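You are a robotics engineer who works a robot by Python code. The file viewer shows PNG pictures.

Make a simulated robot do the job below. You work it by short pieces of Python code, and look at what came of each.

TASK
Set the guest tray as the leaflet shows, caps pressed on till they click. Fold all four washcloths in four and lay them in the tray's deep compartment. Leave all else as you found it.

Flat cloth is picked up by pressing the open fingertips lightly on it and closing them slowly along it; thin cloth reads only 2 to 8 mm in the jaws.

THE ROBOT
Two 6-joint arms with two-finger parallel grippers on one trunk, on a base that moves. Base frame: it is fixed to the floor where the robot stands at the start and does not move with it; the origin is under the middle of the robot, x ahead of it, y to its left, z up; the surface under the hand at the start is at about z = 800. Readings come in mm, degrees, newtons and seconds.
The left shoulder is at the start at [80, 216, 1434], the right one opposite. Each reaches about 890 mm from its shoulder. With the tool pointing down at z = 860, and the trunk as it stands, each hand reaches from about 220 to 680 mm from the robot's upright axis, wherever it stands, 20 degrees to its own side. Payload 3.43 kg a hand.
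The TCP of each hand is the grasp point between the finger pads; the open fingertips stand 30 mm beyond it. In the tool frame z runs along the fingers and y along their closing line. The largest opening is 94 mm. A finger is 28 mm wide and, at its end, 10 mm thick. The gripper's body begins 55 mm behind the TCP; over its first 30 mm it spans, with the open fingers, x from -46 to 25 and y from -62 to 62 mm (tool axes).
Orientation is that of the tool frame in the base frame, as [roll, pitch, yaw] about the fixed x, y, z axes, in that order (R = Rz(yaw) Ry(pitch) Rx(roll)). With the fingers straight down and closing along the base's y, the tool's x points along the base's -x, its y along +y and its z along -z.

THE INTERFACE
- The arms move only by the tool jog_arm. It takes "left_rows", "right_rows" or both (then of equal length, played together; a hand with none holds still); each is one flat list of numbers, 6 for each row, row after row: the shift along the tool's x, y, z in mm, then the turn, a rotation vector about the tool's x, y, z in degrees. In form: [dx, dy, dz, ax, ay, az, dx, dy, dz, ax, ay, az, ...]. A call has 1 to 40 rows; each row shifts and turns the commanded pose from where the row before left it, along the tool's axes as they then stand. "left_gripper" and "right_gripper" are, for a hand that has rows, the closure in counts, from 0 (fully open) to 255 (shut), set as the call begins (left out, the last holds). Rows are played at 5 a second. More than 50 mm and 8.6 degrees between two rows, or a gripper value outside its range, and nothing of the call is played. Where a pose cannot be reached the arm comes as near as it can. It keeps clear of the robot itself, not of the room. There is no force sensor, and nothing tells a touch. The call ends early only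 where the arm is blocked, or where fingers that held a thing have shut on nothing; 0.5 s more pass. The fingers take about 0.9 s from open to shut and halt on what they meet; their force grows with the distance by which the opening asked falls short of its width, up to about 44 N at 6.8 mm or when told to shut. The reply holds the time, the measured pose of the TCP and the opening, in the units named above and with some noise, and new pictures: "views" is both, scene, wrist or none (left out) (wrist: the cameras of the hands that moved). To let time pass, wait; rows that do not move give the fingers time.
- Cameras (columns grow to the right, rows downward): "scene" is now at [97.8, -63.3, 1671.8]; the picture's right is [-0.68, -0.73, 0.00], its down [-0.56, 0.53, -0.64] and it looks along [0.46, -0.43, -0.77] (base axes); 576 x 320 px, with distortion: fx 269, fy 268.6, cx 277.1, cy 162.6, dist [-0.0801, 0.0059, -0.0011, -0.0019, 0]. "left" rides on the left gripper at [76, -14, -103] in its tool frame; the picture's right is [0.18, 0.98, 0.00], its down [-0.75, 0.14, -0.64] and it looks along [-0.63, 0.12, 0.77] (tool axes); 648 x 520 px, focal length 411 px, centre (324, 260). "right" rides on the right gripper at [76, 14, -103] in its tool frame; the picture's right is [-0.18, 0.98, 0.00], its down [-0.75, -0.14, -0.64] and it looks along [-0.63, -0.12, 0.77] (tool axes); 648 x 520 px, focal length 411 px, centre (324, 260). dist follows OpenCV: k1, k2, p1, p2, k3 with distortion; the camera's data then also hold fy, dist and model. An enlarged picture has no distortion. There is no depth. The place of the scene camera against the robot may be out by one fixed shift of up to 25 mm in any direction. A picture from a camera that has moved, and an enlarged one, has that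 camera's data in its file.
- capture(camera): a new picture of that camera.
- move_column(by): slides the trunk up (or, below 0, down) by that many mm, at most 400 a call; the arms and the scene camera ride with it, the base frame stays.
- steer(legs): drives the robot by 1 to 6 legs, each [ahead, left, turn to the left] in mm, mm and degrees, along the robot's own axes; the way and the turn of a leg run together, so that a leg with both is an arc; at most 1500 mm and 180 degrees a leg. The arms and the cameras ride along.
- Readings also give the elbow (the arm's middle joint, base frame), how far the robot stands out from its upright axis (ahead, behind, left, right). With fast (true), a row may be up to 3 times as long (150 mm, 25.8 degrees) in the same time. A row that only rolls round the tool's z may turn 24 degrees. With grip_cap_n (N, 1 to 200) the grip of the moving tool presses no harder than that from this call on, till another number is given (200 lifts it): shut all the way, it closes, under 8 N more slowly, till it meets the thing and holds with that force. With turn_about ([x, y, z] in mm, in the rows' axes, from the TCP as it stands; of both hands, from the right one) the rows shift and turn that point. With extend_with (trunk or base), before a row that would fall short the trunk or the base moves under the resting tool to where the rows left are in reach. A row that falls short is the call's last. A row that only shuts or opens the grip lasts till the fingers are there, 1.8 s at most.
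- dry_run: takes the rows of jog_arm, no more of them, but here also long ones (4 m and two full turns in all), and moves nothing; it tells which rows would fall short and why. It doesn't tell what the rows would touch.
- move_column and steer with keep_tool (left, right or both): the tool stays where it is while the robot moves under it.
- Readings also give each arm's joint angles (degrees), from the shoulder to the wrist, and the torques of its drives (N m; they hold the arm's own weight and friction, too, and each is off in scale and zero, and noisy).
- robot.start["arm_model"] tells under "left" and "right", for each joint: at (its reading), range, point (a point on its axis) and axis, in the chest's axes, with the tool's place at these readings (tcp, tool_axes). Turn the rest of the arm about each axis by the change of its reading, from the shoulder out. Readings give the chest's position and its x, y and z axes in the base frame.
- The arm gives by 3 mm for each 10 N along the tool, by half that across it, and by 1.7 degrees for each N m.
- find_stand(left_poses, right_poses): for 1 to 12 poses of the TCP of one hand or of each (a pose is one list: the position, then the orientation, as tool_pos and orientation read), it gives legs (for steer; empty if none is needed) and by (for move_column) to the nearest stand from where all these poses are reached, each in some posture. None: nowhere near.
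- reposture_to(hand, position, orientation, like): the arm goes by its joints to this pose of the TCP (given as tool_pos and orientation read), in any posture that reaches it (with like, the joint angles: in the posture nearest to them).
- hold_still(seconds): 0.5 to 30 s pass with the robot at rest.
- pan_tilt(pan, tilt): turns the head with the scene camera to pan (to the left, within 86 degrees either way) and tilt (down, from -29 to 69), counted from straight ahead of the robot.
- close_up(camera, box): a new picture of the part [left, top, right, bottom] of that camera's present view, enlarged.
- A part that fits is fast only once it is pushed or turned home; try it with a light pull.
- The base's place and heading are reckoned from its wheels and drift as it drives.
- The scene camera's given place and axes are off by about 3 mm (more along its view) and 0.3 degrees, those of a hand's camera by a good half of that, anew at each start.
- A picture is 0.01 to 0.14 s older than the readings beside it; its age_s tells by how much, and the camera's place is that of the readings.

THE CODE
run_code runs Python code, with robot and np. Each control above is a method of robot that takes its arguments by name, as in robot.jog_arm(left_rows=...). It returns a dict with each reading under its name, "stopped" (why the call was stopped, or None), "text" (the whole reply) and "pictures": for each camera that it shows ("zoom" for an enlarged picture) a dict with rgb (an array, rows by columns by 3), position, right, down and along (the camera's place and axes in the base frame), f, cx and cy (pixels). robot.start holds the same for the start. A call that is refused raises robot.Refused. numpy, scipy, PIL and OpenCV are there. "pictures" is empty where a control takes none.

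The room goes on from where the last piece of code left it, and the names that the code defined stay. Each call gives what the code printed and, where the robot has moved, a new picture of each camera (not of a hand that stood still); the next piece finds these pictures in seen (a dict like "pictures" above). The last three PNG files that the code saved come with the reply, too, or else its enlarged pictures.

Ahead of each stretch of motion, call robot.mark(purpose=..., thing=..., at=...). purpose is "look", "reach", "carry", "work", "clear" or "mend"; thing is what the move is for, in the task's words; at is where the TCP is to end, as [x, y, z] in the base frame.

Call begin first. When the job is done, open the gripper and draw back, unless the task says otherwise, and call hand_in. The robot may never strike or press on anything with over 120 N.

Request:
begin()

```text
The code runs in /workdir/runs/start0.
time: 0.0
left_tool_pos: [577.0, -56.8, 1075.3]
left_orientation: [179.9, 0.0, 180.0]
left_finger_gap: 94.1
left_joint angles: [-28.7, 40.3, 0.0, 74.4, 0.0, -114.8, 28.7]
left_joint torques: [-1.13, 25.97, 0.9, 4.76, 0.04, -0.16, 0.01]
left_elbow: [310.0, 89.0, 1181.0]
right_tool_pos: [307.0, -343.4, 952.2]
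right_orientation: [-179.9, 0.0, 180.0]
right_finger_gap: 94.1
right_joint angles: [29.3, -13.4, 0.0, 125.5, -0.1, -112.0, -29.3]
right_joint torques: [0.2, 5.98, -0.11, 6.43, -0.01, -0.01, 0.12]
right_elbow: [38.0, -192.0, 1073.0]
trunk travel left (down, up): [-765.0, 75.0]
robot x, y, heading: [-0.7, -1.5, -0.0]
stands out: [630.0, 330.0, 310.0, 400.0]
chest position: [0.3, -0.1, 1433.6]
chest axes: [[1.0, 0.0, -0.0002], [0.0, 1.0, 0.0001], [0.0002, -0.0001, 1.0]]
head pan, tilt: [-43.1, 50.6]
at 0 s; pictures: scene, right, left
```

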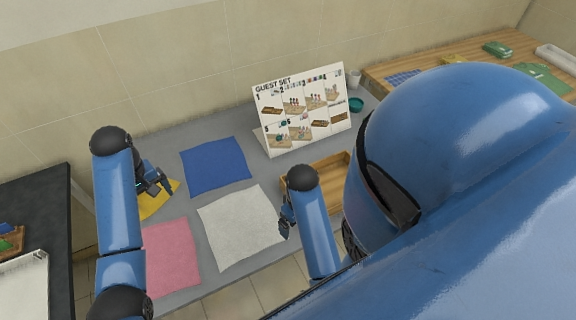

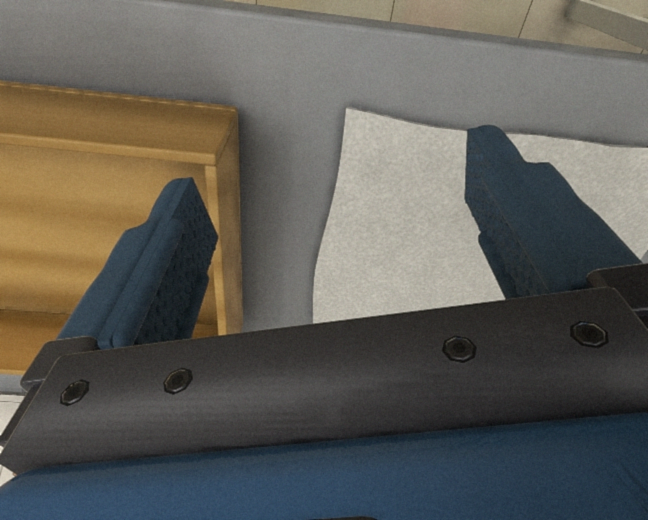

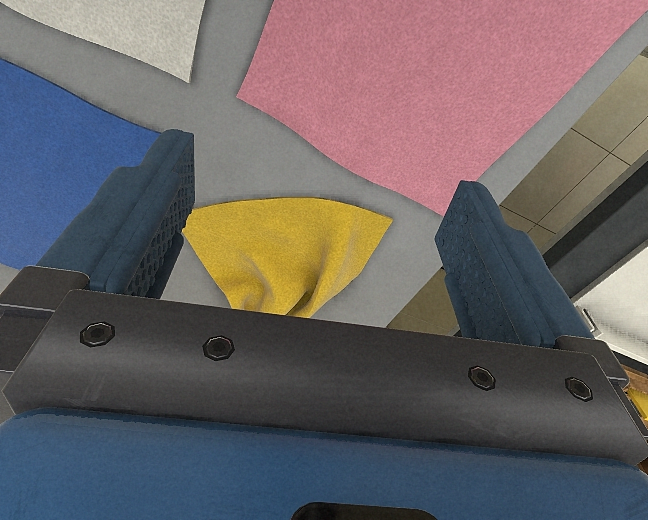

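```python
import numpy as np, cv2
from PIL import Image
print(robot.start.keys())
print(robot.start['arm_model'])
for k,v in robot.start['pictures'].items():
    print(k, {a:(b if a!='rgb' else b.shape) for a,b in v.items()})
r=robot.close_up(camera='scene', box=[245,55,365,165])
print(r['text'])
z=r['pictures']['zoom']; print({a:(b if a!='rgb' else b.shape) for a,b in z.items()})
r=robot.close_up(camera='scene', box=[110,110,310,310])
r=robot.close_up(camera='scene', box=[270,40,430,220])
```

```text
dict_keys(['stopped', 'text', 'time', 'left_tool_pos', 'left_orientation', 'left_finger_gap', 'left_joint angles', 'left_joint torques', 'left_elbow', 'right_tool_pos', 'right_orientation', 'right_finger_gap', 'right_joint angles', 'right_joint torques', 'right_elbow', 'trunk travel left (down, up)', 'robot x, y, heading', 'stands out', 'chest position', 'chest axes', 'head pan, tilt', 'pictures', 'arm_model'])
{'left': {'at': [-28.74, 40.32, 0.0, 74.4, -0.04, -114.77, 28.75], 'range': [[-107.0, 107.0], [-66.0, 124.0], [0.0, 0.0], [2.0, 147.0], [-164.0, 164.0], [-115.0, 115.0], [-172.0, 172.0]], 'point': [[79.7, 215.8, 102.1], [79.7, 215.7, 0.2], [141.4, 181.9, -82.7], [310.1, 89.4, -252.1], [404.6, 37.5, -243.2], [576.6, -56.8, -152.8], [576.6, -56.7, -222.8]], 'axis': [[-0.0002, 0.0001, 1.0], [-0.4809, -0.8768, 0.0], [0.0, 0.0, 0.0], [-0.4809, -0.8768, 0.0], [-0.7963, 0.4368, -0.4185], [-0.4806, -0.8769, -0.0006], [0.0002, -0.0008, 1.0]], 'slides': [False, False, False, False, False, False, False], 'tcp': [576.6, -56.6, -357.8], 'tool_axes': [[-1.0, -0.0003, 0.0002], [-0.0003, 1.0, 0.0008], [-0.0002, 0.0008, -1.0]]}, 'right': {'at': [29.3, -13.43, 0.0, 125.46, -0.11, -111.98, -29.34], 'range': [[-107.0, 107.0], [-66.0, 124.0], [0.0, 0.0], [2.0, 147.0], [-164.0, 164.0], [-115.0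, 115.0], [-172.0, 172.0]], 'point': [[79.7, -215.5, 102.1], [79.7, -215.5, 0.2], [57.7, -203.2, -105.5], [37.8, -192.0, -360.9], [132.0, -244.9, -357.1], [306.6, -342.8, -276.0], [306.6, -343.0, -346.0]], 'axis': [[0.0002, -0.0001, -1.0], [-0.4893, -0.8721, 0.0], [0.0, 0.0, 0.0], [-0.4893, -0.8721, 0.0], [0.8083, -0.4536, 0.3753], [-0.49, -0.8717, 0.0018], [0.0001, -0.0021, -1.0]], 'slides': [False, False, False, False, False, False, False], 'tcp': [306.6, -343.2, -481.0], 'tool_axes': [[-1.0, 0.0, -0.0001], [0.0, 1.0, -0.0021], [0.0001, -0.0021, -1.0]]}}
scene {'position': array([  97.8,  -63.3, 1671.8]), 'right': array([-6.836e-01, -7.299e-01,  1.000e-04]), 'down': array([-0.5639,  0.528 , -0.635 ]), 'along': array([ 0.4634, -0.4341, -0.7725]), 'f': 269.0, 'cx': 277.1, 'cy': 162.6, 'fy': 268.6, 'dist': array([-0.0801,  0.0059, -0.0011, -0.0019,  0.    ]), 'model': 'radial', 'age_s': 0.115, 'rgb': (320, 576, 3)}
right {'position': array([ 229.7, -328.6, 1055.5]), 'right': array([ 0.1856,  0.9826, -0.0031]), 'down': array([ 0.7538, -0.1403,  0.642 ]), 'along': array([ 0.6304, -0.1215, -0.7668]), 'f': 411.2, 'cx': 324.0, 'cy': 260.0, 'age_s': 0.126, 'rgb': (520, 648, 3)}
left {'position': array([ 500.3,  -71.1, 1177.5]), 'right': array([-1.831e-01,  9.831e-01,  2.000e-04]), 'down': array([0.7543, 0.1404, 0.6414]), 'along': array([ 0.6305,  0.1176, -0.7673]), 'f': 411.2, 'cx': 324.0, 'cy': 260.0, 'age_s': 0.127, 'rgb': (520, 648, 3)}
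2.84 times; it has an f, cx and cy of its own
{'position': array([  97.8,  -63.3, 1671.8]), 'right': array([-6.836e-01, -7.299e-01,  1.000e-04]), 'down': array([-0.5639,  0.528 , -0.635 ]), 'along': array([ 0.4634, -0.4341, -0.7725]), 'f': 764.4, 'cx': 206.0, 'cy': 312.8, 'age_s': 0.115, 'rgb': (320, 576, 3)}
at 0 s; pictures: 002_zoom.png, 003_zoom.png, 004_zoom.png
```

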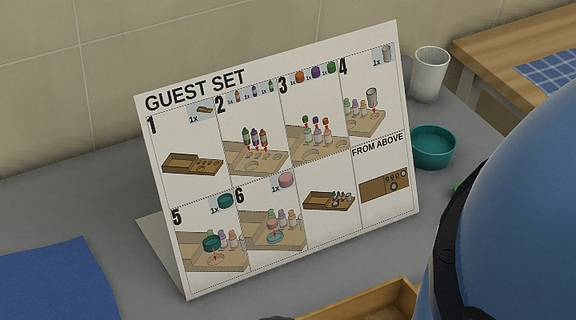

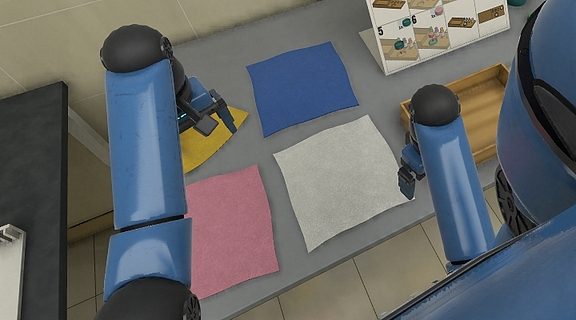

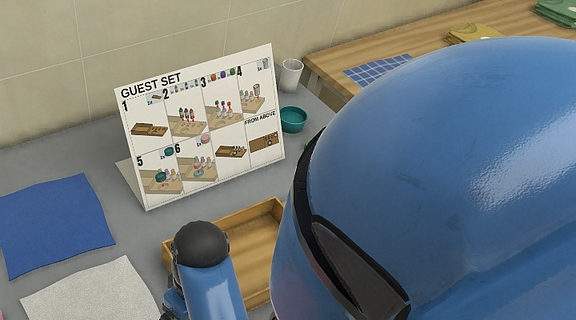

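```python
def zoom(cam, box, name=None, scale=2):
    r=robot.close_up(camera=cam, box=box)
    z=r['pictures']['zoom']
    if name:
        im=Image.fromarray(z['rgb']); im=im.resize((im.width*scale, im.height*scale), Image.LANCZOS); im.save(name)
    return z
z1=zoom('scene',[252,72,312,120],'a.png')
z2=zoom('scene',[296,58,356,110],'b.png')
z3=zoom('scene',[260,108,350,160],'c.png')
```

```text
at 0 s; pictures: a.png, b.png, c.png
```

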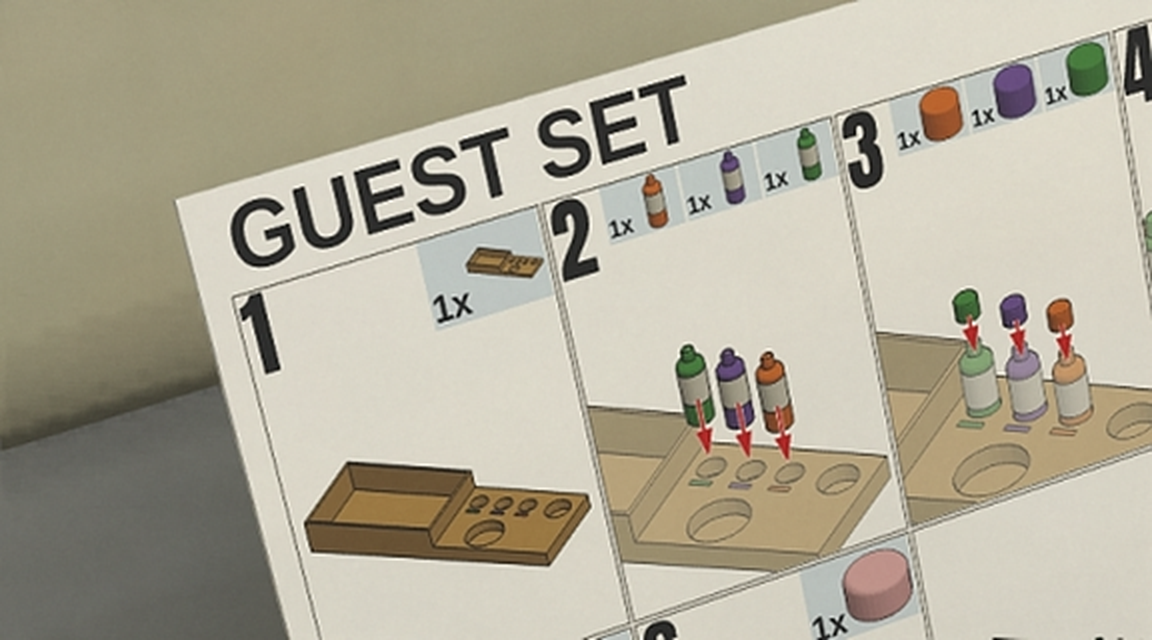

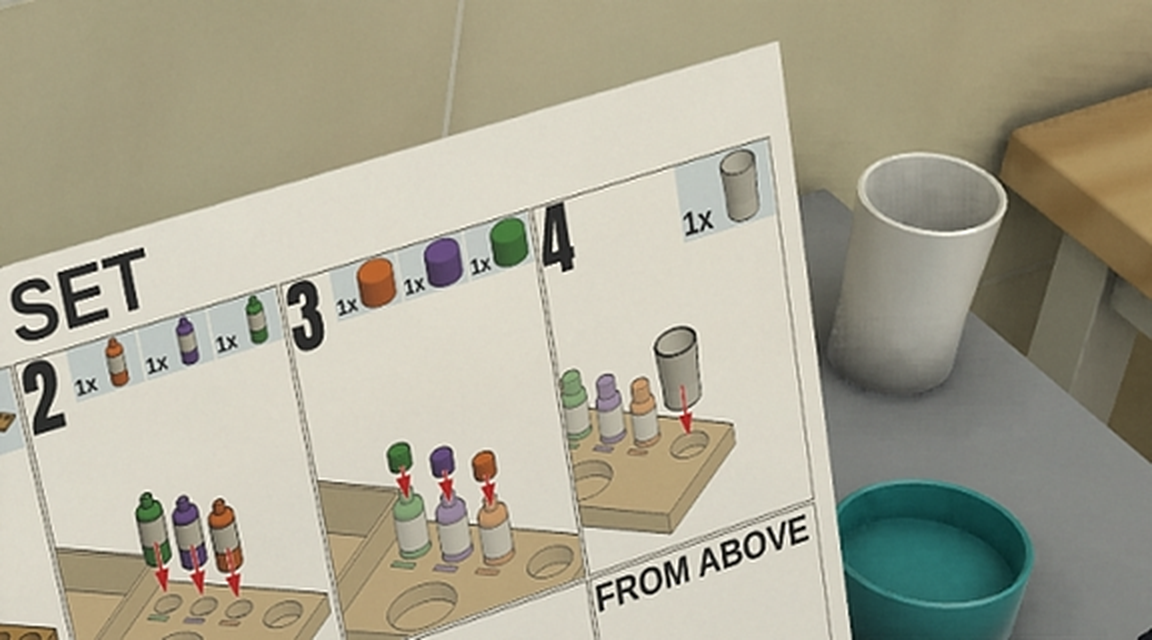

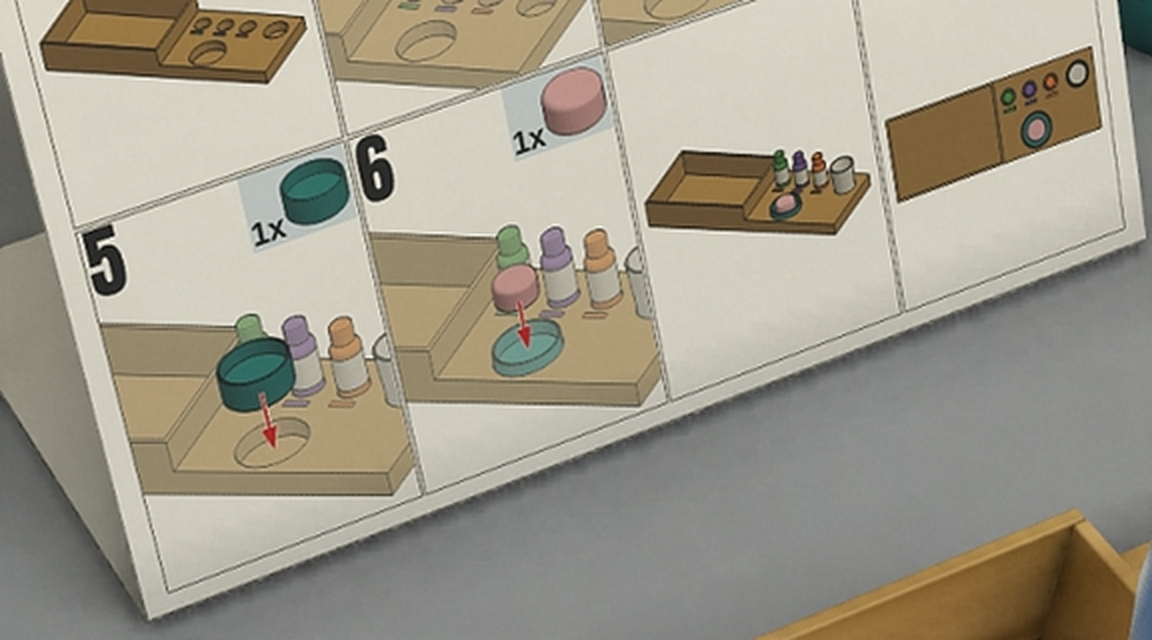

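```python
from scipy.spatial.transform import Rotation as Rot
from PIL import ImageDraw
def camK(p):
    return np.array([[p['f'],0,p['cx']],[0,p.get('fy',p['f']),p['cy']],[0,0,1.]]), (np.array(p['dist'],float) if p.get('dist') is not None else np.zeros(5))
def camR(p):
    return np.array([p['right'],p['down'],p['along']],float)
def ray(p,u,v):
    K,d=camK(p)
    n=cv2.undistortPointsIter(np.array([[[u,v]]],float),K,d,None,None,(cv2.TERM_CRITERIA_COUNT|cv2.TERM_CRITERIA_EPS,50,1e-9))[0,0]
    w=camR(p).T@np.array([n[0],n[1],1.])
    return w/np.linalg.norm(w)
def onz(p,u,v,z):
    w=ray(p,u,v); o=np.array(p['position'],float)
    return o+w*(z-o[2])/w[2]
def proj(p,P):
    K,d=camK(p)
    P=np.asarray(P,float); sh=P.shape[:-1]
    c=(P.reshape(-1,3)-p['position'])@camR(p).T
    x=c[:,0]/c[:,2]; y=c[:,1]/c[:,2]; r2=x*x+y*y
    k=1+d[0]*r2+d[1]*r2**2+d[4]*r2**3
    xd=x*k+2*d[2]*x*y+d[3]*(r2+2*x*x); yd=y*k+d[2]*(r2+2*y*y)+2*d[3]*x*y
    uv=np.stack([K[0,0]*xd+K[0,2],K[1,1]*yd+K[1,2]],-1)
    uv[(c[:,2]<=1)|(r2>3)]=-1e4
    return uv.reshape(*sh,2)
def ortho(p,xr,yr,z,s=1.0,name=None,grid=50):
    # picture: up=+x, left=+y ; s px per mm
    H=int((xr[1]-xr[0])*s); W=int((yr[1]-yr[0])*s)
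    X=xr[1]-np.arange(H)/s; Y=yr[1]-np.arange(W)/s
    XX,YY=np.meshgrid(X,Y,indexing='ij')
    uv=proj(p,np.stack([XX,YY,np.full_like(XX,z)],-1)).astype(np.float32)
    im=cv2.remap(p['rgb'],uv[...,0],uv[...,1],cv2.INTER_CUBIC)
    if name:
        I=Image.fromarray(im.copy()); D=ImageDraw.Draw(I,'RGBA')
        if grid:
            for x in range(int(np.ceil(xr[0]/grid))*grid,int(xr[1])+1,grid):
                D.line([(0,(xr[1]-x)*s),(W,(xr[1]-x)*s)],fill=(255,255,255,60)); D.text((2,(xr[1]-x)*s),str(x),fill=(255,0,0,255))
            for y in range(int(np.ceil(yr[0]/grid))*grid,int(yr[1])+1,grid):
                D.line([((yr[1]-y)*s,0),((yr[1]-y)*s,H)],fill=(255,255,255,60)); D.text(((yr[1]-y)*s+2,2),str(y),fill=(255,0,0,255))
        I.save(name)
    return im
def tri(obs):
    A=np.zeros((3,3)); b=np.zeros(3)
    for p,u,v in obs:
        w=ray(p,u,v); M=np.eye(3)-np.outer(w,w); A+=M; b+=M@p['position']
    X=np.linalg.solve(A,b)
    return X,[np.round(proj(p,X)-[u,v],1) for p,u,v in obs]
S0=robot.start['pictures']
ortho(S0['scene'],[-400,1000],[-1500,500],800,0.6,'a.png',100)
print(tri([(S0['scene'],259.5,184),(S0['left'],0,0)]))
```

```text
(array([ 669.95539516, -476.24089625,  601.75702938]), [array([-1.4,  7.9]), array([-28.4,  15.3])])
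at 0 s; pictures: a.png
```

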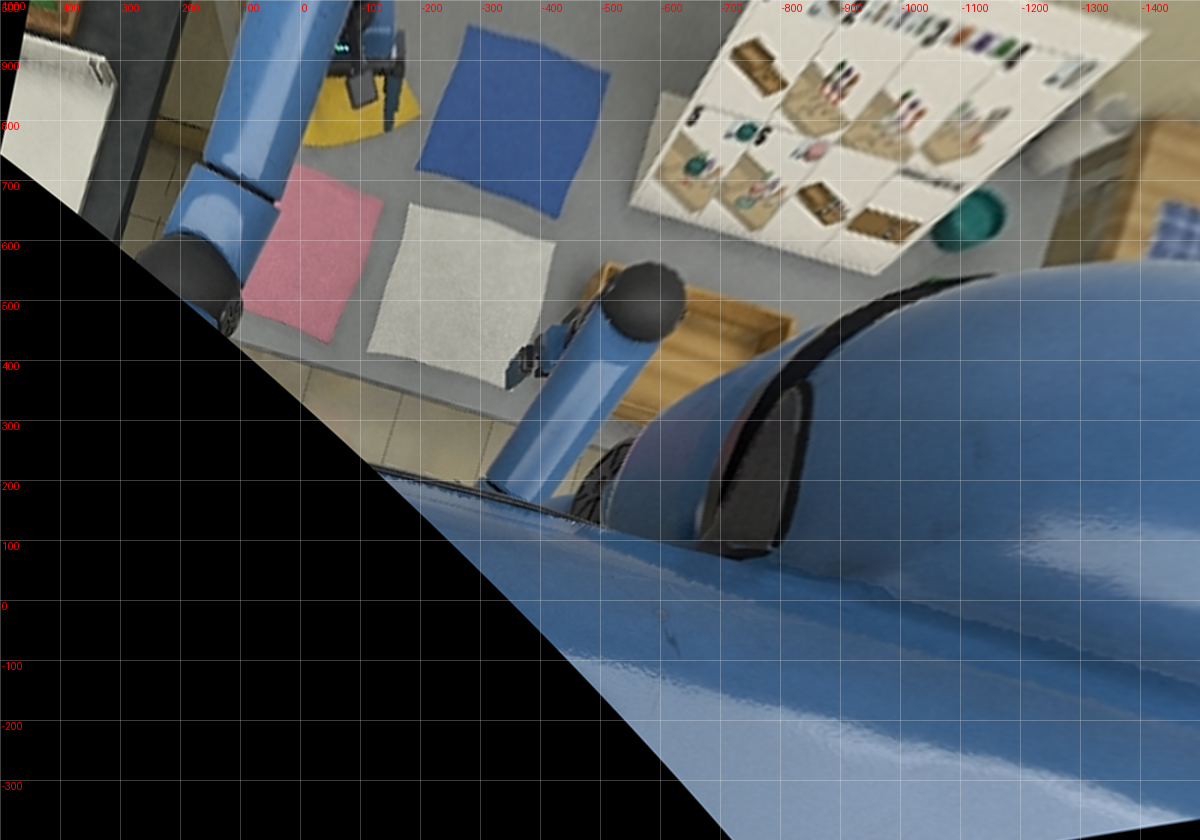

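```python
robot.mark(purpose='look', thing='counter and washcloths', at=robot.start['right_tool_pos'])
r=robot.pan_tilt(pan=-5, tilt=55)
P1=r['pictures']['scene']
Image.fromarray(P1['rgb']).resize((1152,640),Image.LANCZOS).save('a.png')
print(r['text'])
r=robot.pan_tilt(pan=-80, tilt=35)
P2=r['pictures']['scene']
Image.fromarray(P2['rgb']).resize((1152,640),Image.LANCZOS).save('b.png')
print(P2['position'])
```

```text
time: 1.4
left_tool_pos: [577.0, -56.8, 1075.3]
left_orientation: [179.9, 0.0, 180.0]
left_finger_gap: 94.1
left_joint angles: [-28.7, 40.3, 0.0, 74.4, 0.0, -114.8, 28.7]
left_joint torques: [-0.98, 26.22, 0.24, 4.96, 0.0, -0.11, 0.0]
left_elbow: [310.0, 89.0, 1181.0]
right_tool_pos: [307.0, -343.4, 952.2]
right_orientation: [-179.9, 0.0, 180.0]
right_finger_gap: 94.1
right_joint angles: [29.3, -13.4, 0.0, 125.5, -0.1, -112.0, -29.3]
right_joint torques: [0.33, 6.15, -0.3, 6.44, -0.02, -0.02, 0.11]
right_elbow: [38.0, -192.0, 1073.0]
trunk travel left (down, up): [-765.0, 75.0]
robot x, y, heading: [-0.7, -1.5, -0.0]
stands out: [630.0, 330.0, 310.0, 400.0]
chest position: [0.3, -0.1, 1433.6]
chest axes: [[1.0, 0.0, -0.0002], [0.0, 1.0, 0.0001], [0.0002, -0.0001, 1.0]]
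head pan, tilt: [-5.0, 55.0]
[  49.2 -107.1 1699.4]
at 3 s; pictures: scene, a.png, b.png
```

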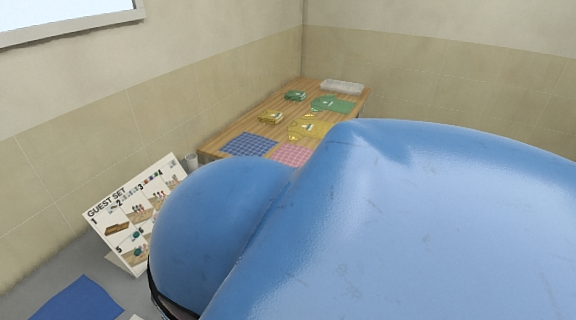

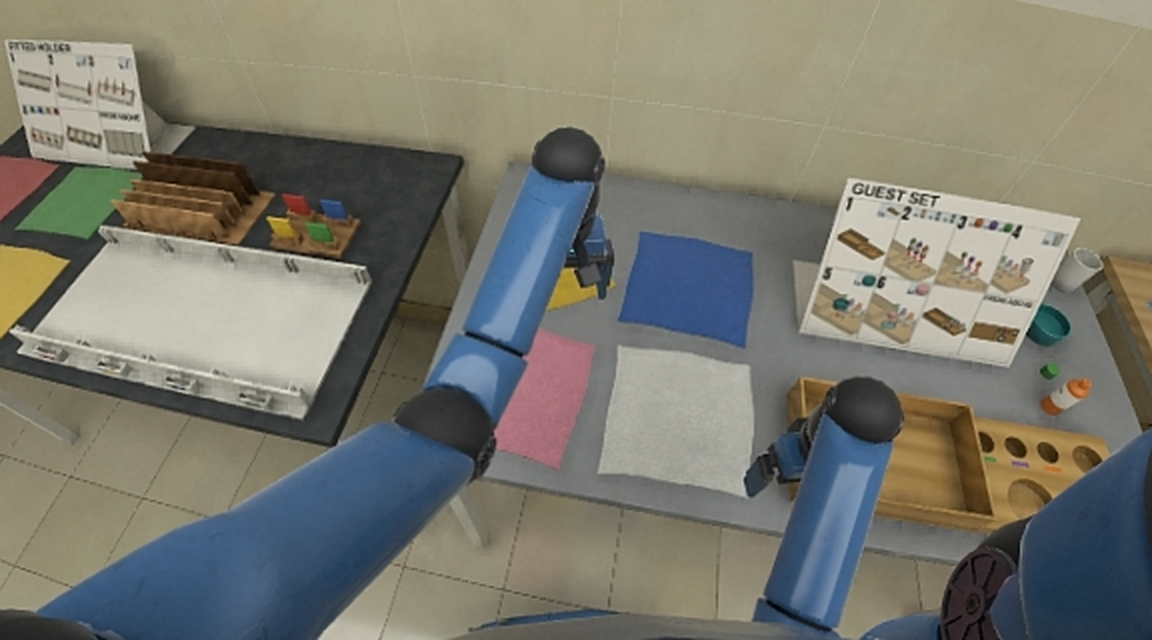

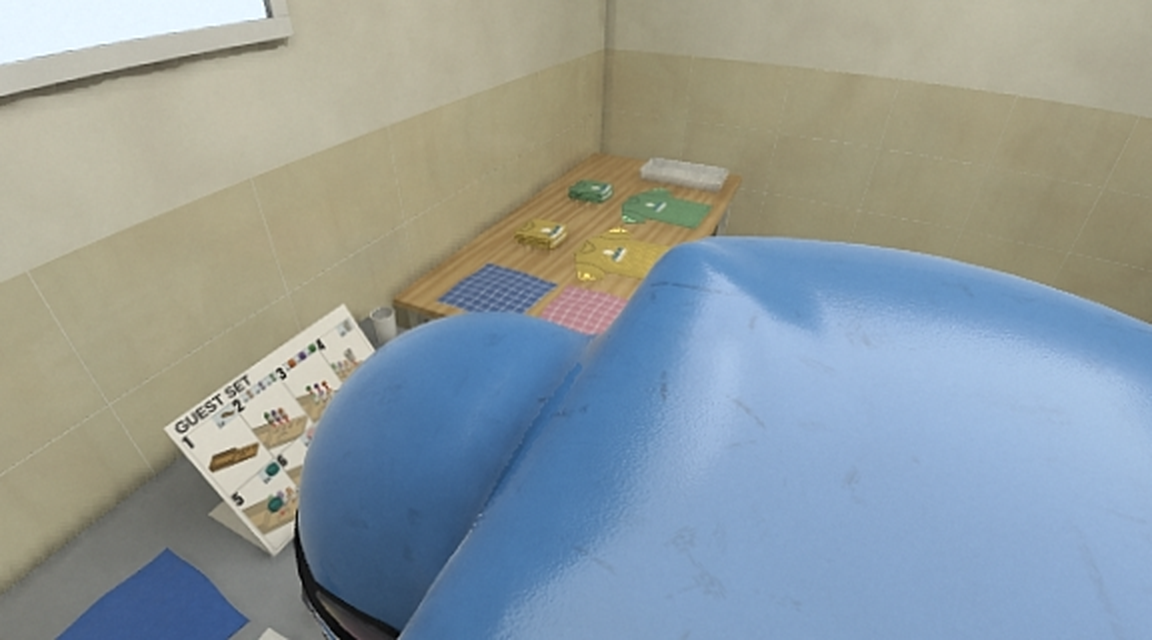

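```python
ortho(P1,[0,1200],[-1500,500],800,0.6,'a.png',100)
ortho(S0['left'],[400,1200],[-500,300],800,1.0,'b.png',50)
ortho(S0['right'],[250,650],[-650,-100],800,1.6,'c.png',50)
print(P1['position'])
# white cloth corner far-left, pink corner far-right in left cam & scene P1
print(tri([(P1,617/2,346/2),(S0['left'],191,83)]))
print(tri([(P1,595/2,346/2),(S0['left'],236,97)]))
print(tri([(P1,747/2,497/2),(S0['right'],346,108)]))
```

```text
[ 116.4   -7.7 1664.8]
(array([ 606.64949247, -153.02702804,  879.66746324]), [array([-2. ,  0.8]), array([-10.9,   1.1])])
(array([ 603.29544075, -116.21033661,  894.17771703]), [array([-1.1,  0.2]), array([-5.9, -0.8])])
(array([ 333.34486409, -336.008773  ,  808.07515579]), [array([-0.3,  4.5]), array([-1.6, 24. ])])
at 3 s; pictures: a.png, b.png, c.png
```

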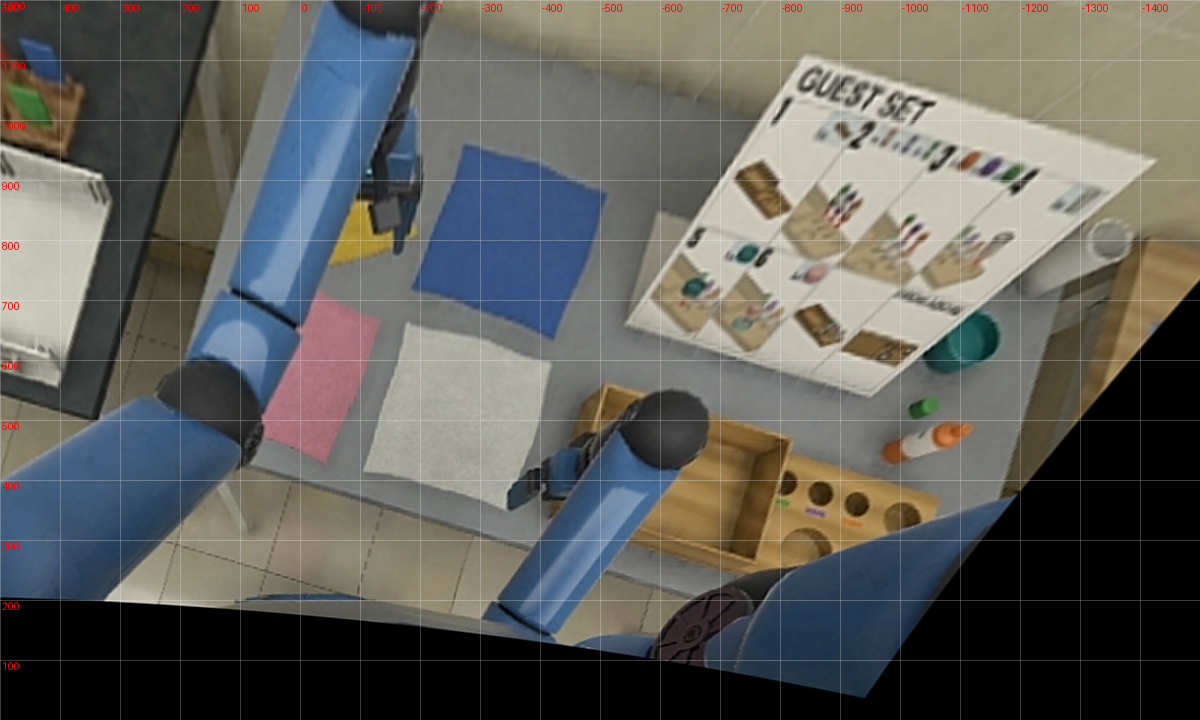

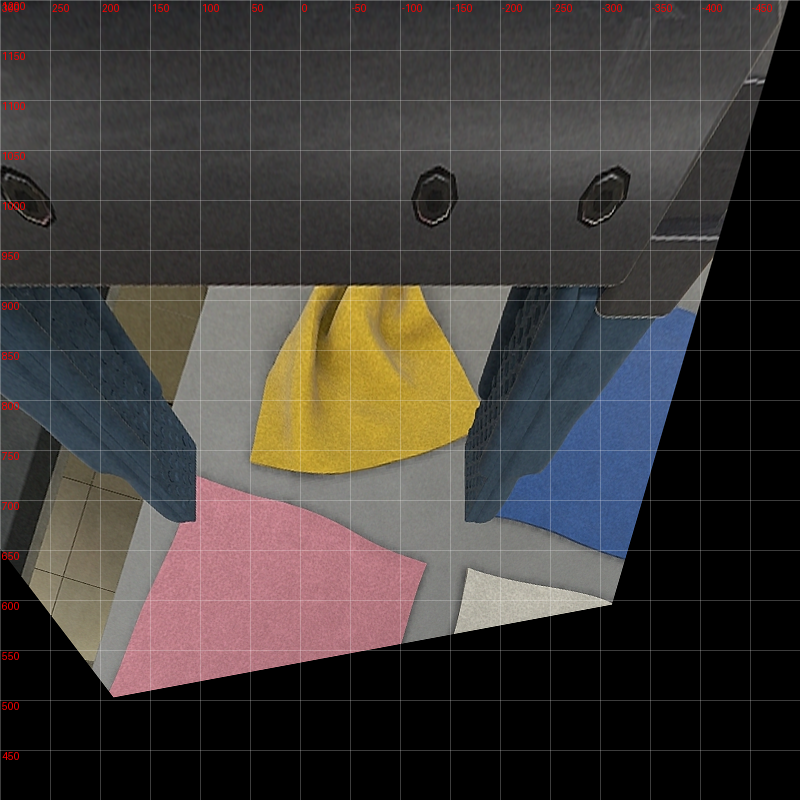

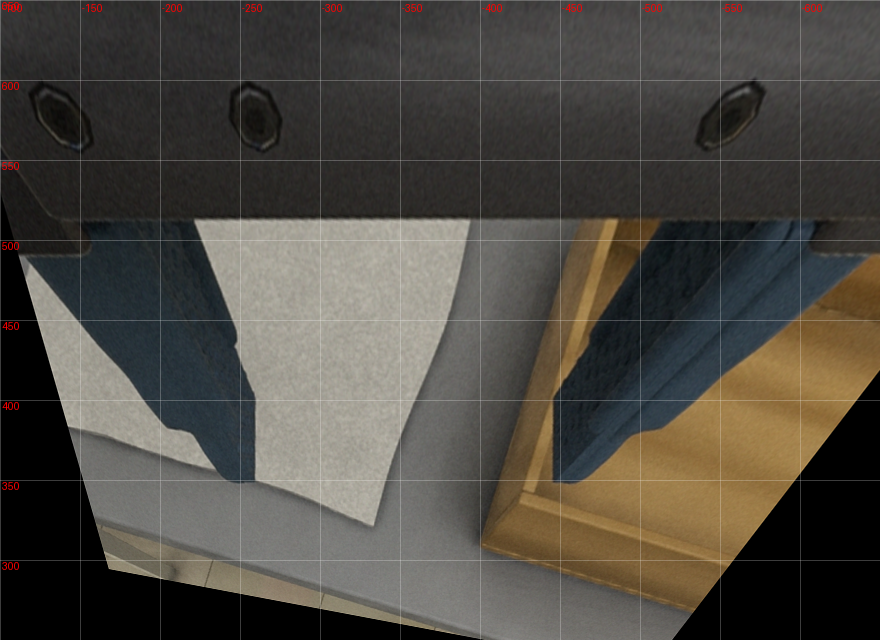

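```python
ST=dict(robot.start)
def upd(r):
    for k,v in r.items():
        if k not in('pictures','text'): ST[k]=v
    return r
def Rof(o): return Rot.from_euler('xyz',o,degrees=True).as_matrix()
def eul(R): return Rot.from_matrix(R).as_euler('xyz',degrees=True)
def cur(h): return np.array(ST[h+'_tool_pos'],float), Rof(ST[h+'_orientation'])
def rowto(p0,R0,p1,R1):
    return list(R0.T@(np.asarray(p1,float)-p0))+list(Rot.from_matrix(R0.T@R1).as_rotvec(degrees=True))
def Rz(a): return Rot.from_euler('z',a,degrees=True).as_matrix()
def Ry(a): return Rot.from_euler('y',a,degrees=True).as_matrix()
def Rx(a): return Rot.from_euler('x',a,degrees=True).as_matrix()
RD=np.diag([-1.,1,-1])
p,R=cur('right')
for tgt in ([250,0,800],[180,-100,800],[100,-200,750]):
    r=robot.dry_run(right_rows=rowto(p,R,tgt,RD)); print(tgt,r['text']); 
print(r.keys())
print(onz(P1,482/2,545/2,0))
r=robot.find_stand(right_poses=[[692,-1212,860,180,0,163.5]]); print(r['text'])
r=robot.find_stand(right_poses=[[692,-1212,860]+list(eul(Rz(-30)@Ry(-50)@RD))]); print(r['text'])
Image.fromarray(P1['rgb'][240:320,180:480]).resize((1200,320),Image.LANCZOS).save('a.png')
```

```text
[250, 0, 800] every row is in reach
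[180, -100, 800] right hand would fall short: row 1 (row 1: the arm would meet the robot's body; short by 38.0 mm and 0.0 degrees; no clear posture reaches the last pose from here; it does with the base 71.0 mm ahead and 71.0 to the left; it does with the tool turned by [-11.0, 11.0, 0.0] degrees about the base axes; with extend_with the robot looks for a place from which the rows are in reach)
[100, -200, 750] right hand would fall short: row 1 (row 1: the arm would meet the robot's body; short by 288.0 mm and 0.0 degrees; another posture of the arm reaches the last pose; with extend_with the robot looks for a place from which the rows are in reach)
dict_keys(['stopped', 'text', 'right hand would fall short', 'pictures'])
[498.76192759 173.66248042   0.        ]
legs: None
by: None
legs: [[75.0, -525.0, 0.0]]
by: -400.0
at 3 s; pictures: scene, a.png
```

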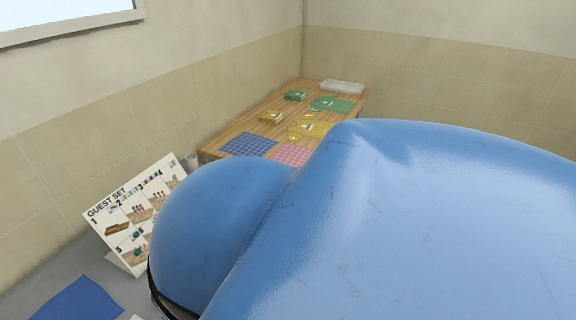

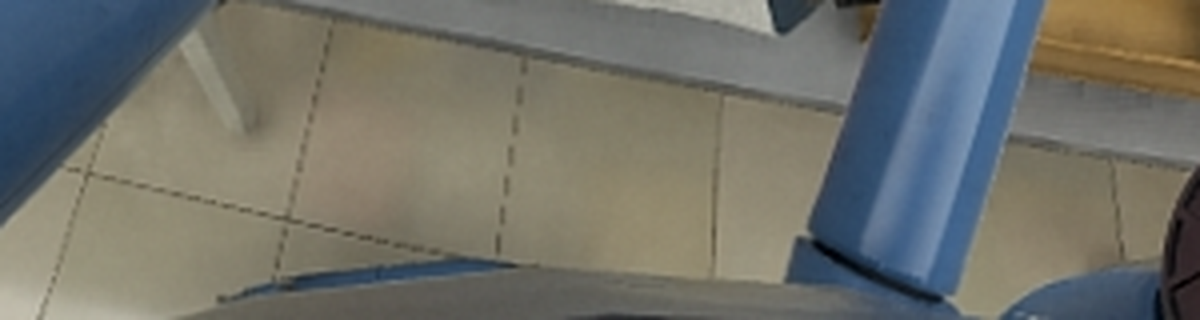

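```python
import re
def dry(h,poses):
    p,R=cur(h); rows=[]
    for q,Q in poses:
        rows+=rowto(p,R,q,Q); p,R=np.array(q,float),Q
    return robot.dry_run(**{h+'_rows':rows})['text']
for z in (650,750,850,1000,1150):
    Q=Ry(50)@RD   # tool leaning back toward the robot
    print(z, Q[:,2].round(2), dry('right',[([260,-216,z+30],Q),([240,0,z],Q),([-100,0,z],Q)])[:170])
```

```text
650 [-0.77  0.   -0.64] right hand would fall short: row 1, 2, 3 (row 1: the arm is stretched; short by 18.0 mm and 3.0 degrees; no clear posture reaches the last pose from here; it does with th
750 [-0.77  0.   -0.64] right hand would fall short: row 1, 2, 3 (row 1: joint 5 at its end (1 is at the shoulder); short by 153.0 mm and 35.0 degrees; no clear posture reaches the last pose fro
850 [-0.77  0.   -0.64] right hand would fall short: row 1, 2, 3 (row 1: joint 5 at its end (1 is at the shoulder); short by 135.0 mm and 45.0 degrees; no clear posture reaches the last pose fro
1000 [-0.77  0.   -0.64] right hand would fall short: row 1, 2, 3 (row 1: joint 5 at its end (1 is at the shoulder); short by 147.0 mm and 47.0 degrees; no clear posture reaches the last pose fro
1150 [-0.77  0.   -0.64] right hand would fall short: row 1, 2, 3 (row 1: joint 5 at its end (1 is at the shoulder); short by 255.0 mm and 48.0 degrees; no clear posture reaches the last pose fro
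at 3 s; pictures: scene
```

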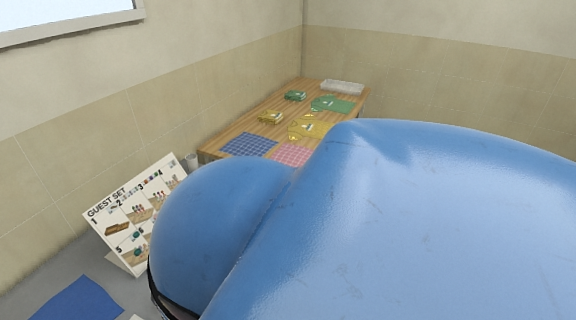

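```python
from scipy.optimize import least_squares
AM=robot.start['arm_model']
def fk_chest(h,q,links=False):
    m=AM[h]; T=np.eye(4); pts=[]
    for i in range(7):
        a=np.array(m['axis'][i],float); pt=np.array(m['point'][i],float)
        pts.append(T[:3,:3]@pt+T[:3,3])
        if np.linalg.norm(a)<.5: continue
        Rr=Rot.from_rotvec(a/np.linalg.norm(a)*np.radians(q[i]-m['at'][i])).as_matrix()
        M=np.eye(4); M[:3,:3]=Rr; M[:3,3]=pt-Rr@pt
        T=T@M
    p=T[:3,:3]@np.array(m['tcp'])+T[:3,3]; R=T[:3,:3]@np.array(m['tool_axes']).T
    return (p,R,np.array(pts)) if links else (p,R)
def chest(): return np.array(ST['chest position'],float), np.array(ST['chest axes'],float).T
def ik(h,p,R,q0=None,ch=None):
    c,C=ch or chest()
    pc=C.T@(np.asarray(p,float)-c); Rc=C.T@R
    q0=np.array(ST[h+'_joint angles'] if q0 is None else q0,float)
    idx=[0,1,3,4,5,6]; rg=np.array(AM[h]['range'])[idx]
    def f(x):
        q=q0.copy(); q[idx]=x; a,A=fk_chest(h,q)
        return np.r_[a-pc,200*Rot.from_matrix(Rc.T@A).as_rotvec()]
    s=least_squares(f,np.clip(q0[idx],rg[:,0]+.01,rg[:,1]-.01),bounds=(rg[:,0],rg[:,1]))
    q=q0.copy(); q[idx]=s.x
    return q,float(np.linalg.norm(s.fun))
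print(ik('right',*cur('right')))
for z in (620,700,780,860,940):
    print(z, dry('right',[([300,-216,z],RD),([300,-30,z],RD),([-100,-30,z],RD)])[:150])
```

```text
(array([ 2.93195207e+01, -1.34023827e+01,  0.00000000e+00,  1.25380126e+02,
       -9.31985427e-02, -1.11929868e+02, -2.93531353e+01]), 8.387241251585659e-14)
620 right hand would fall short: row 3 (row 3: the arm would meet the robot's body; short by 298.0 mm and 0.0 degrees; no clear posture reaches the last p
700 right hand would fall short: row 3 (row 3: the arm would meet the robot's body; short by 298.0 mm and 0.0 degrees; no clear posture reaches the last p
780 right hand would fall short: row 3 (row 3: the arm would meet the robot's body; short by 298.0 mm and 0.0 degrees; no clear posture reaches the last p
860 right hand would fall short: row 3 (row 3: the arm would meet the robot's body; short by 298.0 mm and 0.0 degrees; no clear posture reaches the last p
940 right hand would fall short: row 3 (row 3: the arm would meet the robot's body; short by 298.0 mm and 0.0 degrees; no clear posture reaches the last p
at 3 s; pictures: scene
```

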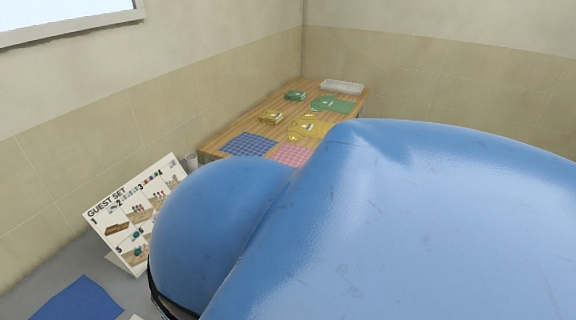

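```python
from scipy.spatial.transform import Slerp
def dense(start,wps,blend=25):
    # wps: (p,R[,speed[,blend]]) ; returns dense arrays
    P=[np.array(start[0],float)]+[np.array(w[0],float) for w in wps]
    Rs=[start[1]]+[w[1] for w in wps]
    V=[w[2] if len(w)>2 else 200 for w in wps]
    B=[w[3] if len(w)>3 else blend for w in wps]
    n=len(wps); sl=Slerp(np.arange(n+1),Rot.from_matrix(np.array(Rs)))
    L=[max(np.linalg.norm(P[i+1]-P[i]),1e-6) for i in range(n)]
    s=np.linspace(0,n,n*80+1); out=np.zeros((len(s),3)); v=np.zeros(len(s))
    for k,t in enumerate(s):
        i=min(int(t),n-1); f=t-i; out[k]=P[i]*(1-f)+P[i+1]*f; v[k]=V[i]
    for j in range(1,n):
        b=min(B[j-1],L[j-1]*.5,L[j]*.5)
        if b<=0.01: continue
        t0=j-b/L[j-1]; t1=j+b/L[j]
        A=P[j]+(P[j-1]-P[j])*b/L[j-1]; C=P[j]+(P[j+1]-P[j])*b/L[j]
        for k,t in enumerate(s):
            if t0<=t<=t1:
                w=.5*(t-t0)/(j-t0) if t<=j else .5+.5*(t-j)/(t1-j)
                out[k]=(1-w)**2*A+2*w*(1-w)*P[j]+w*w*C
    return s,out,sl,v
def plan(start,wps,n=None,blend=25,wmax=38,acc=500):
    s,P,sl,v=dense(start,wps,blend)
    Rs=sl(s); dl=np.linalg.norm(np.diff(P,axis=0),axis=1); da=np.degrees((Rs[:-1].inv()*Rs[1:]).magnitude())
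    de=np.maximum(np.maximum(dl,da*200/wmax),1e-6)       # equivalent length
    vm=de/np.maximum(np.maximum(dl/v[:-1],da/wmax),1e-9); vm=np.minimum(vm,240)
    vv=np.r_[15,np.minimum(vm[:-1],vm[1:]),10]
    for i in range(1,len(vv)): vv[i]=min(vv[i],np.sqrt(vv[i-1]**2+2*acc*de[i-1]))
    for i in range(len(vv)-2,-1,-1): vv[i]=min(vv[i],np.sqrt(vv[i+1]**2+2*acc*de[i]))
    T=np.r_[0,np.cumsum(de/np.minimum((vv[:-1]+vv[1:])/2,vm))]
    N=max(int(np.ceil(T[-1]/0.2)),1)
    if n: N=max(N,n)
    tt=np.linspace(0,T[-1],N+1)[1:]; ss=np.clip(np.interp(tt,T,s),0,s[-1])
    return [(np.array([np.interp(x,s,P[:,k]) for k in range(3)]),sl(x).as_matrix()) for x in ss]
def torows(start,poses):
    p,R=start; rows=[]
    for q,Q in poses:
        rows.append(rowto(p,R,q,Q)); p,R=q,Q
    return rows
def check(h,poses,ch=None,q0=None):
    q=q0; worst=0; Q=[]; el=[]
    c,C=ch or chest()
    for p,R in poses:
        q,e=ik(h,p,R,q,ch); worst=max(worst,e); Q.append(q); el.append(c+C@fk_chest(h,q,True)[2][3])
    Q=np.array(Q); el=np.array(el)
    return f"{h}: err {worst:.1f} qmin {Q.min(0).round()} qmax {Q.max(0).round()} elbow min z {el[np.argmin(el[:,2])].round()}"
CMD={}
def startpose(h):
    p,R=cur(h)
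    if h in CMD and CMD[h] is not None: return CMD[h]
    return p,R
LOG=[]
def brief(r,hs):
    s=f"t={r['time']} stopped={r['stopped']}"
    for h in hs:
        s+=f"\n {h}: {r[h+'_tool_pos']} {r[h+'_orientation']} gap {r[h+'_finger_gap']} q {r[h+'_joint angles']}\n   tq {r[h+'_joint torques']}"
        if CMD.get(h) is not None:
            p,R=cur(h); s+=f" err {(p-CMD[h][0]).round(1)} {Rot.from_matrix(R@CMD[h][1].T).as_rotvec(degrees=True).round(1)}"
    extra=[k for k in r if k not in robot.start]
    for k in extra: s+=f"\n {k}: {r[k]}"
    return s+f"\n chest {r['chest position']}"
def go(left=None,right=None,lg=None,rg=None,test=False,views=None,quiet=False,hold=0,pre=0,blend=25,**kw):
    W={h:w for h,w in (('left',left),('right',right)) if w is not None}
    st={h:startpose(h) for h in W}
    pl={h:(plan(st[h],W[h],blend=blend) if len(W[h]) else [st[h]]) for h in W}
    N=max(len(x) for x in pl.values())
    pl={h:(plan(st[h],W[h],n=N,blend=blend) if len(W[h]) else [st[h]]*N) for h in W}
    for h in W: pl[h]=[st[h]]*pre+pl[h]+[pl[h][-1]]*hold
    return play(st,pl,lg,rg,test,views,quiet,**kw)
def play(st,pl,lg=None,rg=None,test=False,views=None,quiet=False,**kw):
    rows={h:torows(st[h],pl[h]) for h in pl}; N=len(next(iter(rows.values())))
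    if test:
        for h in pl: print(check(h,pl[h]))
        print(N,'rows;',robot.dry_run(**{h+'_rows':[float(x) for r in rows[h][:40] for x in r] for h in pl})['text'][:400]); return
    for i in range(0,N,40):
        a={h+'_rows':[float(x) for r in rows[h][i:i+40] for x in r] for h in pl}
        if lg is not None and 'left' in pl: a['left_gripper']=int(lg)
        if rg is not None and 'right' in pl: a['right_gripper']=int(rg)
        if views and i+40>=N: a['views']=views
        r=upd(robot.jog_arm(**a,**kw)); LOG.append(r)
        for h in pl: CMD[h]=pl[h][min(i+40,N)-1]
        if r['stopped']:
            print('STOPPED',r['text'])
            for h in pl: CMD[h]=None
            break
    if not quiet: print(brief(r,pl))
    return r
def tool(yaw=0,pitch=0,roll=0):
    # fingers down, leaning forward by pitch, camera on the near side for heading yaw
    return Rz(yaw)@Ry(-pitch)@RD@Rz(roll)
def cnt(gap): return int(round(255*(1-gap/94.)))
go(left=[([440,300,1130],tool(0,25))],right=[([310,-343,1030],tool(0,18))],test=True)
```

```text
left: err 26.8 qmin [ -28.    3.    0.   78.   -4. -115.  -12.] qmax [  17.   38.    0.  140.    8. -115.   28.] elbow min z [ 132.  232. 1074.]
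right: err 0.0 qmin [  29.  -17.    0.  126.    0. -112.  -32.] qmax [  37.  -14.    0.  142.   11. -109.  -29.] elbow min z [  38. -192. 1073.]
12 rows; left hand would fall short: row 1, 2, 3, 4, 5, 6, 7, 8, 9, 10, 11, 12 (row 1: joint 5 at its end (1 is at the shoulder); short by 6.0 mm and 0.0 degrees; the last pose is in reach with the trunk moved by 50.0 mm; with extend_with the robot looks for a place from which the rows are in reach)
right hand would fall short: row 8, 9, 10, 11 (row 8: the arm would meet the robot's body; short by 9.0 mm a
at 3 s; pictures: scene
```

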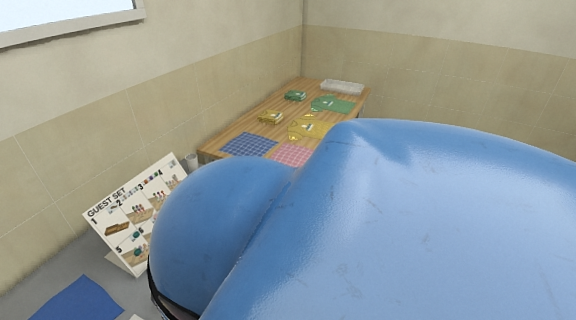

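```python
go(left=[([500,330,1100],tool(10,35))],right=[([380,-343,1020],tool(0,18))],test=True)
go(left=[([480,360,1090],tool(15,40))],right=[([360,-370,1015],tool(-10,15))],test=True)
```

```text
left: err 9.6 qmin [ -28.    4.    0.   78.   -7. -115.   -5.] qmax [ 17.  38.   0. 130.   4. -99.  28.] elbow min z [ 140.  234. 1075.]
right: err 0.0 qmin [  28.  -13.    0.  126.    0. -112.  -29.] qmax [  29.   -8.    0.  132.    9. -107.  -24.] elbow min z [  66. -208. 1070.]
12 rows; left hand would fall short: row 2, 3, 4, 5 (row 2: joint 5 at its end (1 is at the shoulder); short by 32.0 mm and 3.0 degrees; another posture of the arm reaches the last pose; with extend_with the robot looks for a place from which the rows are in reach)
left: err 8.7 qmin [ -28.   -2.    0.   78.   -8. -115.   -5.] qmax [ 22.  38.   0. 132.   4. -90.  28.] elbow min z [ 105.  226. 1071.]
right: err 0.0 qmin [  29.  -13.    0.  126.    0. -112.  -29.] qmax [  33.   -8.    0.  132.    6. -109.  -20.] elbow min z [  67. -207. 1070.]
13 rows; left hand would fall short: row 2, 3, 4, 5 (row 2: joint 5 at its end (1 is at the shoulder); short by 31.0 mm and 3.0 degrees; another posture of the arm reaches the last pose; with extend_with the robot looks for a place from which the rows are in reach)
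at 3 s; pictures: scene
```

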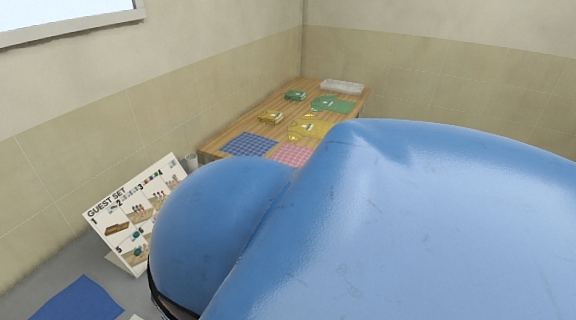

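```python
L=[([565,30,1075],tool(4,16),200,40),([480,360,1090],tool(15,40))]
Rr=[([360,-370,1015],tool(-10,15))]
go(left=L,right=Rr,test=True)
txt=robot.dry_run(left_rows=[float(x) for r in torows(cur('left'),plan(cur('left'),L)) for x in r])['text']
if 'every row' in txt:
    robot.mark(purpose='reach', thing='bottles for the guest tray', at=[188,-1047,1015])
    go(left=L,right=Rr)
    upd(robot.pan_tilt(pan=-12,tilt=58))
    r=upd(robot.steer(legs=[[35,-593,-16.6]])); CMD.clear(); print(r['text'])
    P3=r['pictures']['scene']
    Image.fromarray(P3['rgb']).resize((1152,640),Image.LANCZOS).save('a.png')
```

```text
left: err 0.0 qmin [ -28.   -2.    0.   79.   -9. -115.   -5.] qmax [ 22.  38.   0. 132.   4. -90.  28.] elbow min z [ 105.  226. 1071.]
right: err 0.0 qmin [  29.  -13.    0.  126.    0. -112.  -29.] qmax [  33.   -8.    0.  132.    6. -109.  -20.] elbow min z [  67. -207. 1070.]
13 rows; every row is in reach
t=6.4 stopped=None
 left: [480.0, 360.2, 1089.6] [-179.9, 39.8, -164.8] gap 94.1 q [22.1, -1.4, 0.0, 131.6, 4.5, -90.5, -5.2]
   tq [-1.57, 11.25, 0.18, 5.19, -0.01, 0.54, 0.04] err [ 0.   0.2 -0.4] [-0.1  0.2  0.1]
 right: [360.1, -370.4, 1014.9] [-179.9, 14.9, 170.3] gap 94.1 q [32.5, -8.3, 0.0, 131.6, 5.9, -109.4, -20.2]
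   tq [-0.01, 7.87, -0.18, 6.02, 0.03, 0.38, 0.08] err [ 0.1 -0.4 -0.1] [-0.1  0.1  0.3]
 left joints allow a turn about the tool's z of: [160.0, -170.0]
 right joints allow a turn about the tool's z of: [190.0, -150.0]
 chest [0.4, -0.1, 1433.6]
time: 12.0
left_tool_pos: [510.9, -370.3, 1089.6]
left_orientation: [-179.8, 39.8, 179.8]
left_finger_gap: 94.1
left_joint angles: [21.9, -1.4, 0.0, 131.7, 4.4, -90.7, -5.1]
left_joint torques: [-0.24, 11.14, 0.01, 4.38, 0.26, 0.5, -0.03]
left_elbow: [115.0, -401.0, 1071.0]
right_tool_pos: [200.3, -1041.9, 1015.5]
right_orientation: [-179.8, 14.9, 154.8]
right_finger_gap: 94.1
right_joint angles: [32.5, -8.3, 0.0, 131.6, 5.9, -109.4, -20.2]
right_joint torques: [-0.18, 7.78, -0.25, 6.56, -0.01, 0.39, 0.14]
right_elbow: [-39.0, -808.0, 1070.0]
trunk travel left (down, up): [-765.0, 75.0]
robot x, y, heading: [-45.3, -590.4, -15.5]
stands out: [520.0, 340.0, 420.0, 430.0]
chest position: [-47.3, -588.3, 1433.6]
chest axes: [[0.9636, -0.2673, 0.0], [0.2673, 0.9636, -0.0015], [0.0004, 0.0014, 1.0]]
head pan, tilt: [-12.1, 58.0]
at 12 s; pictures: scene, right, left, a.png
```

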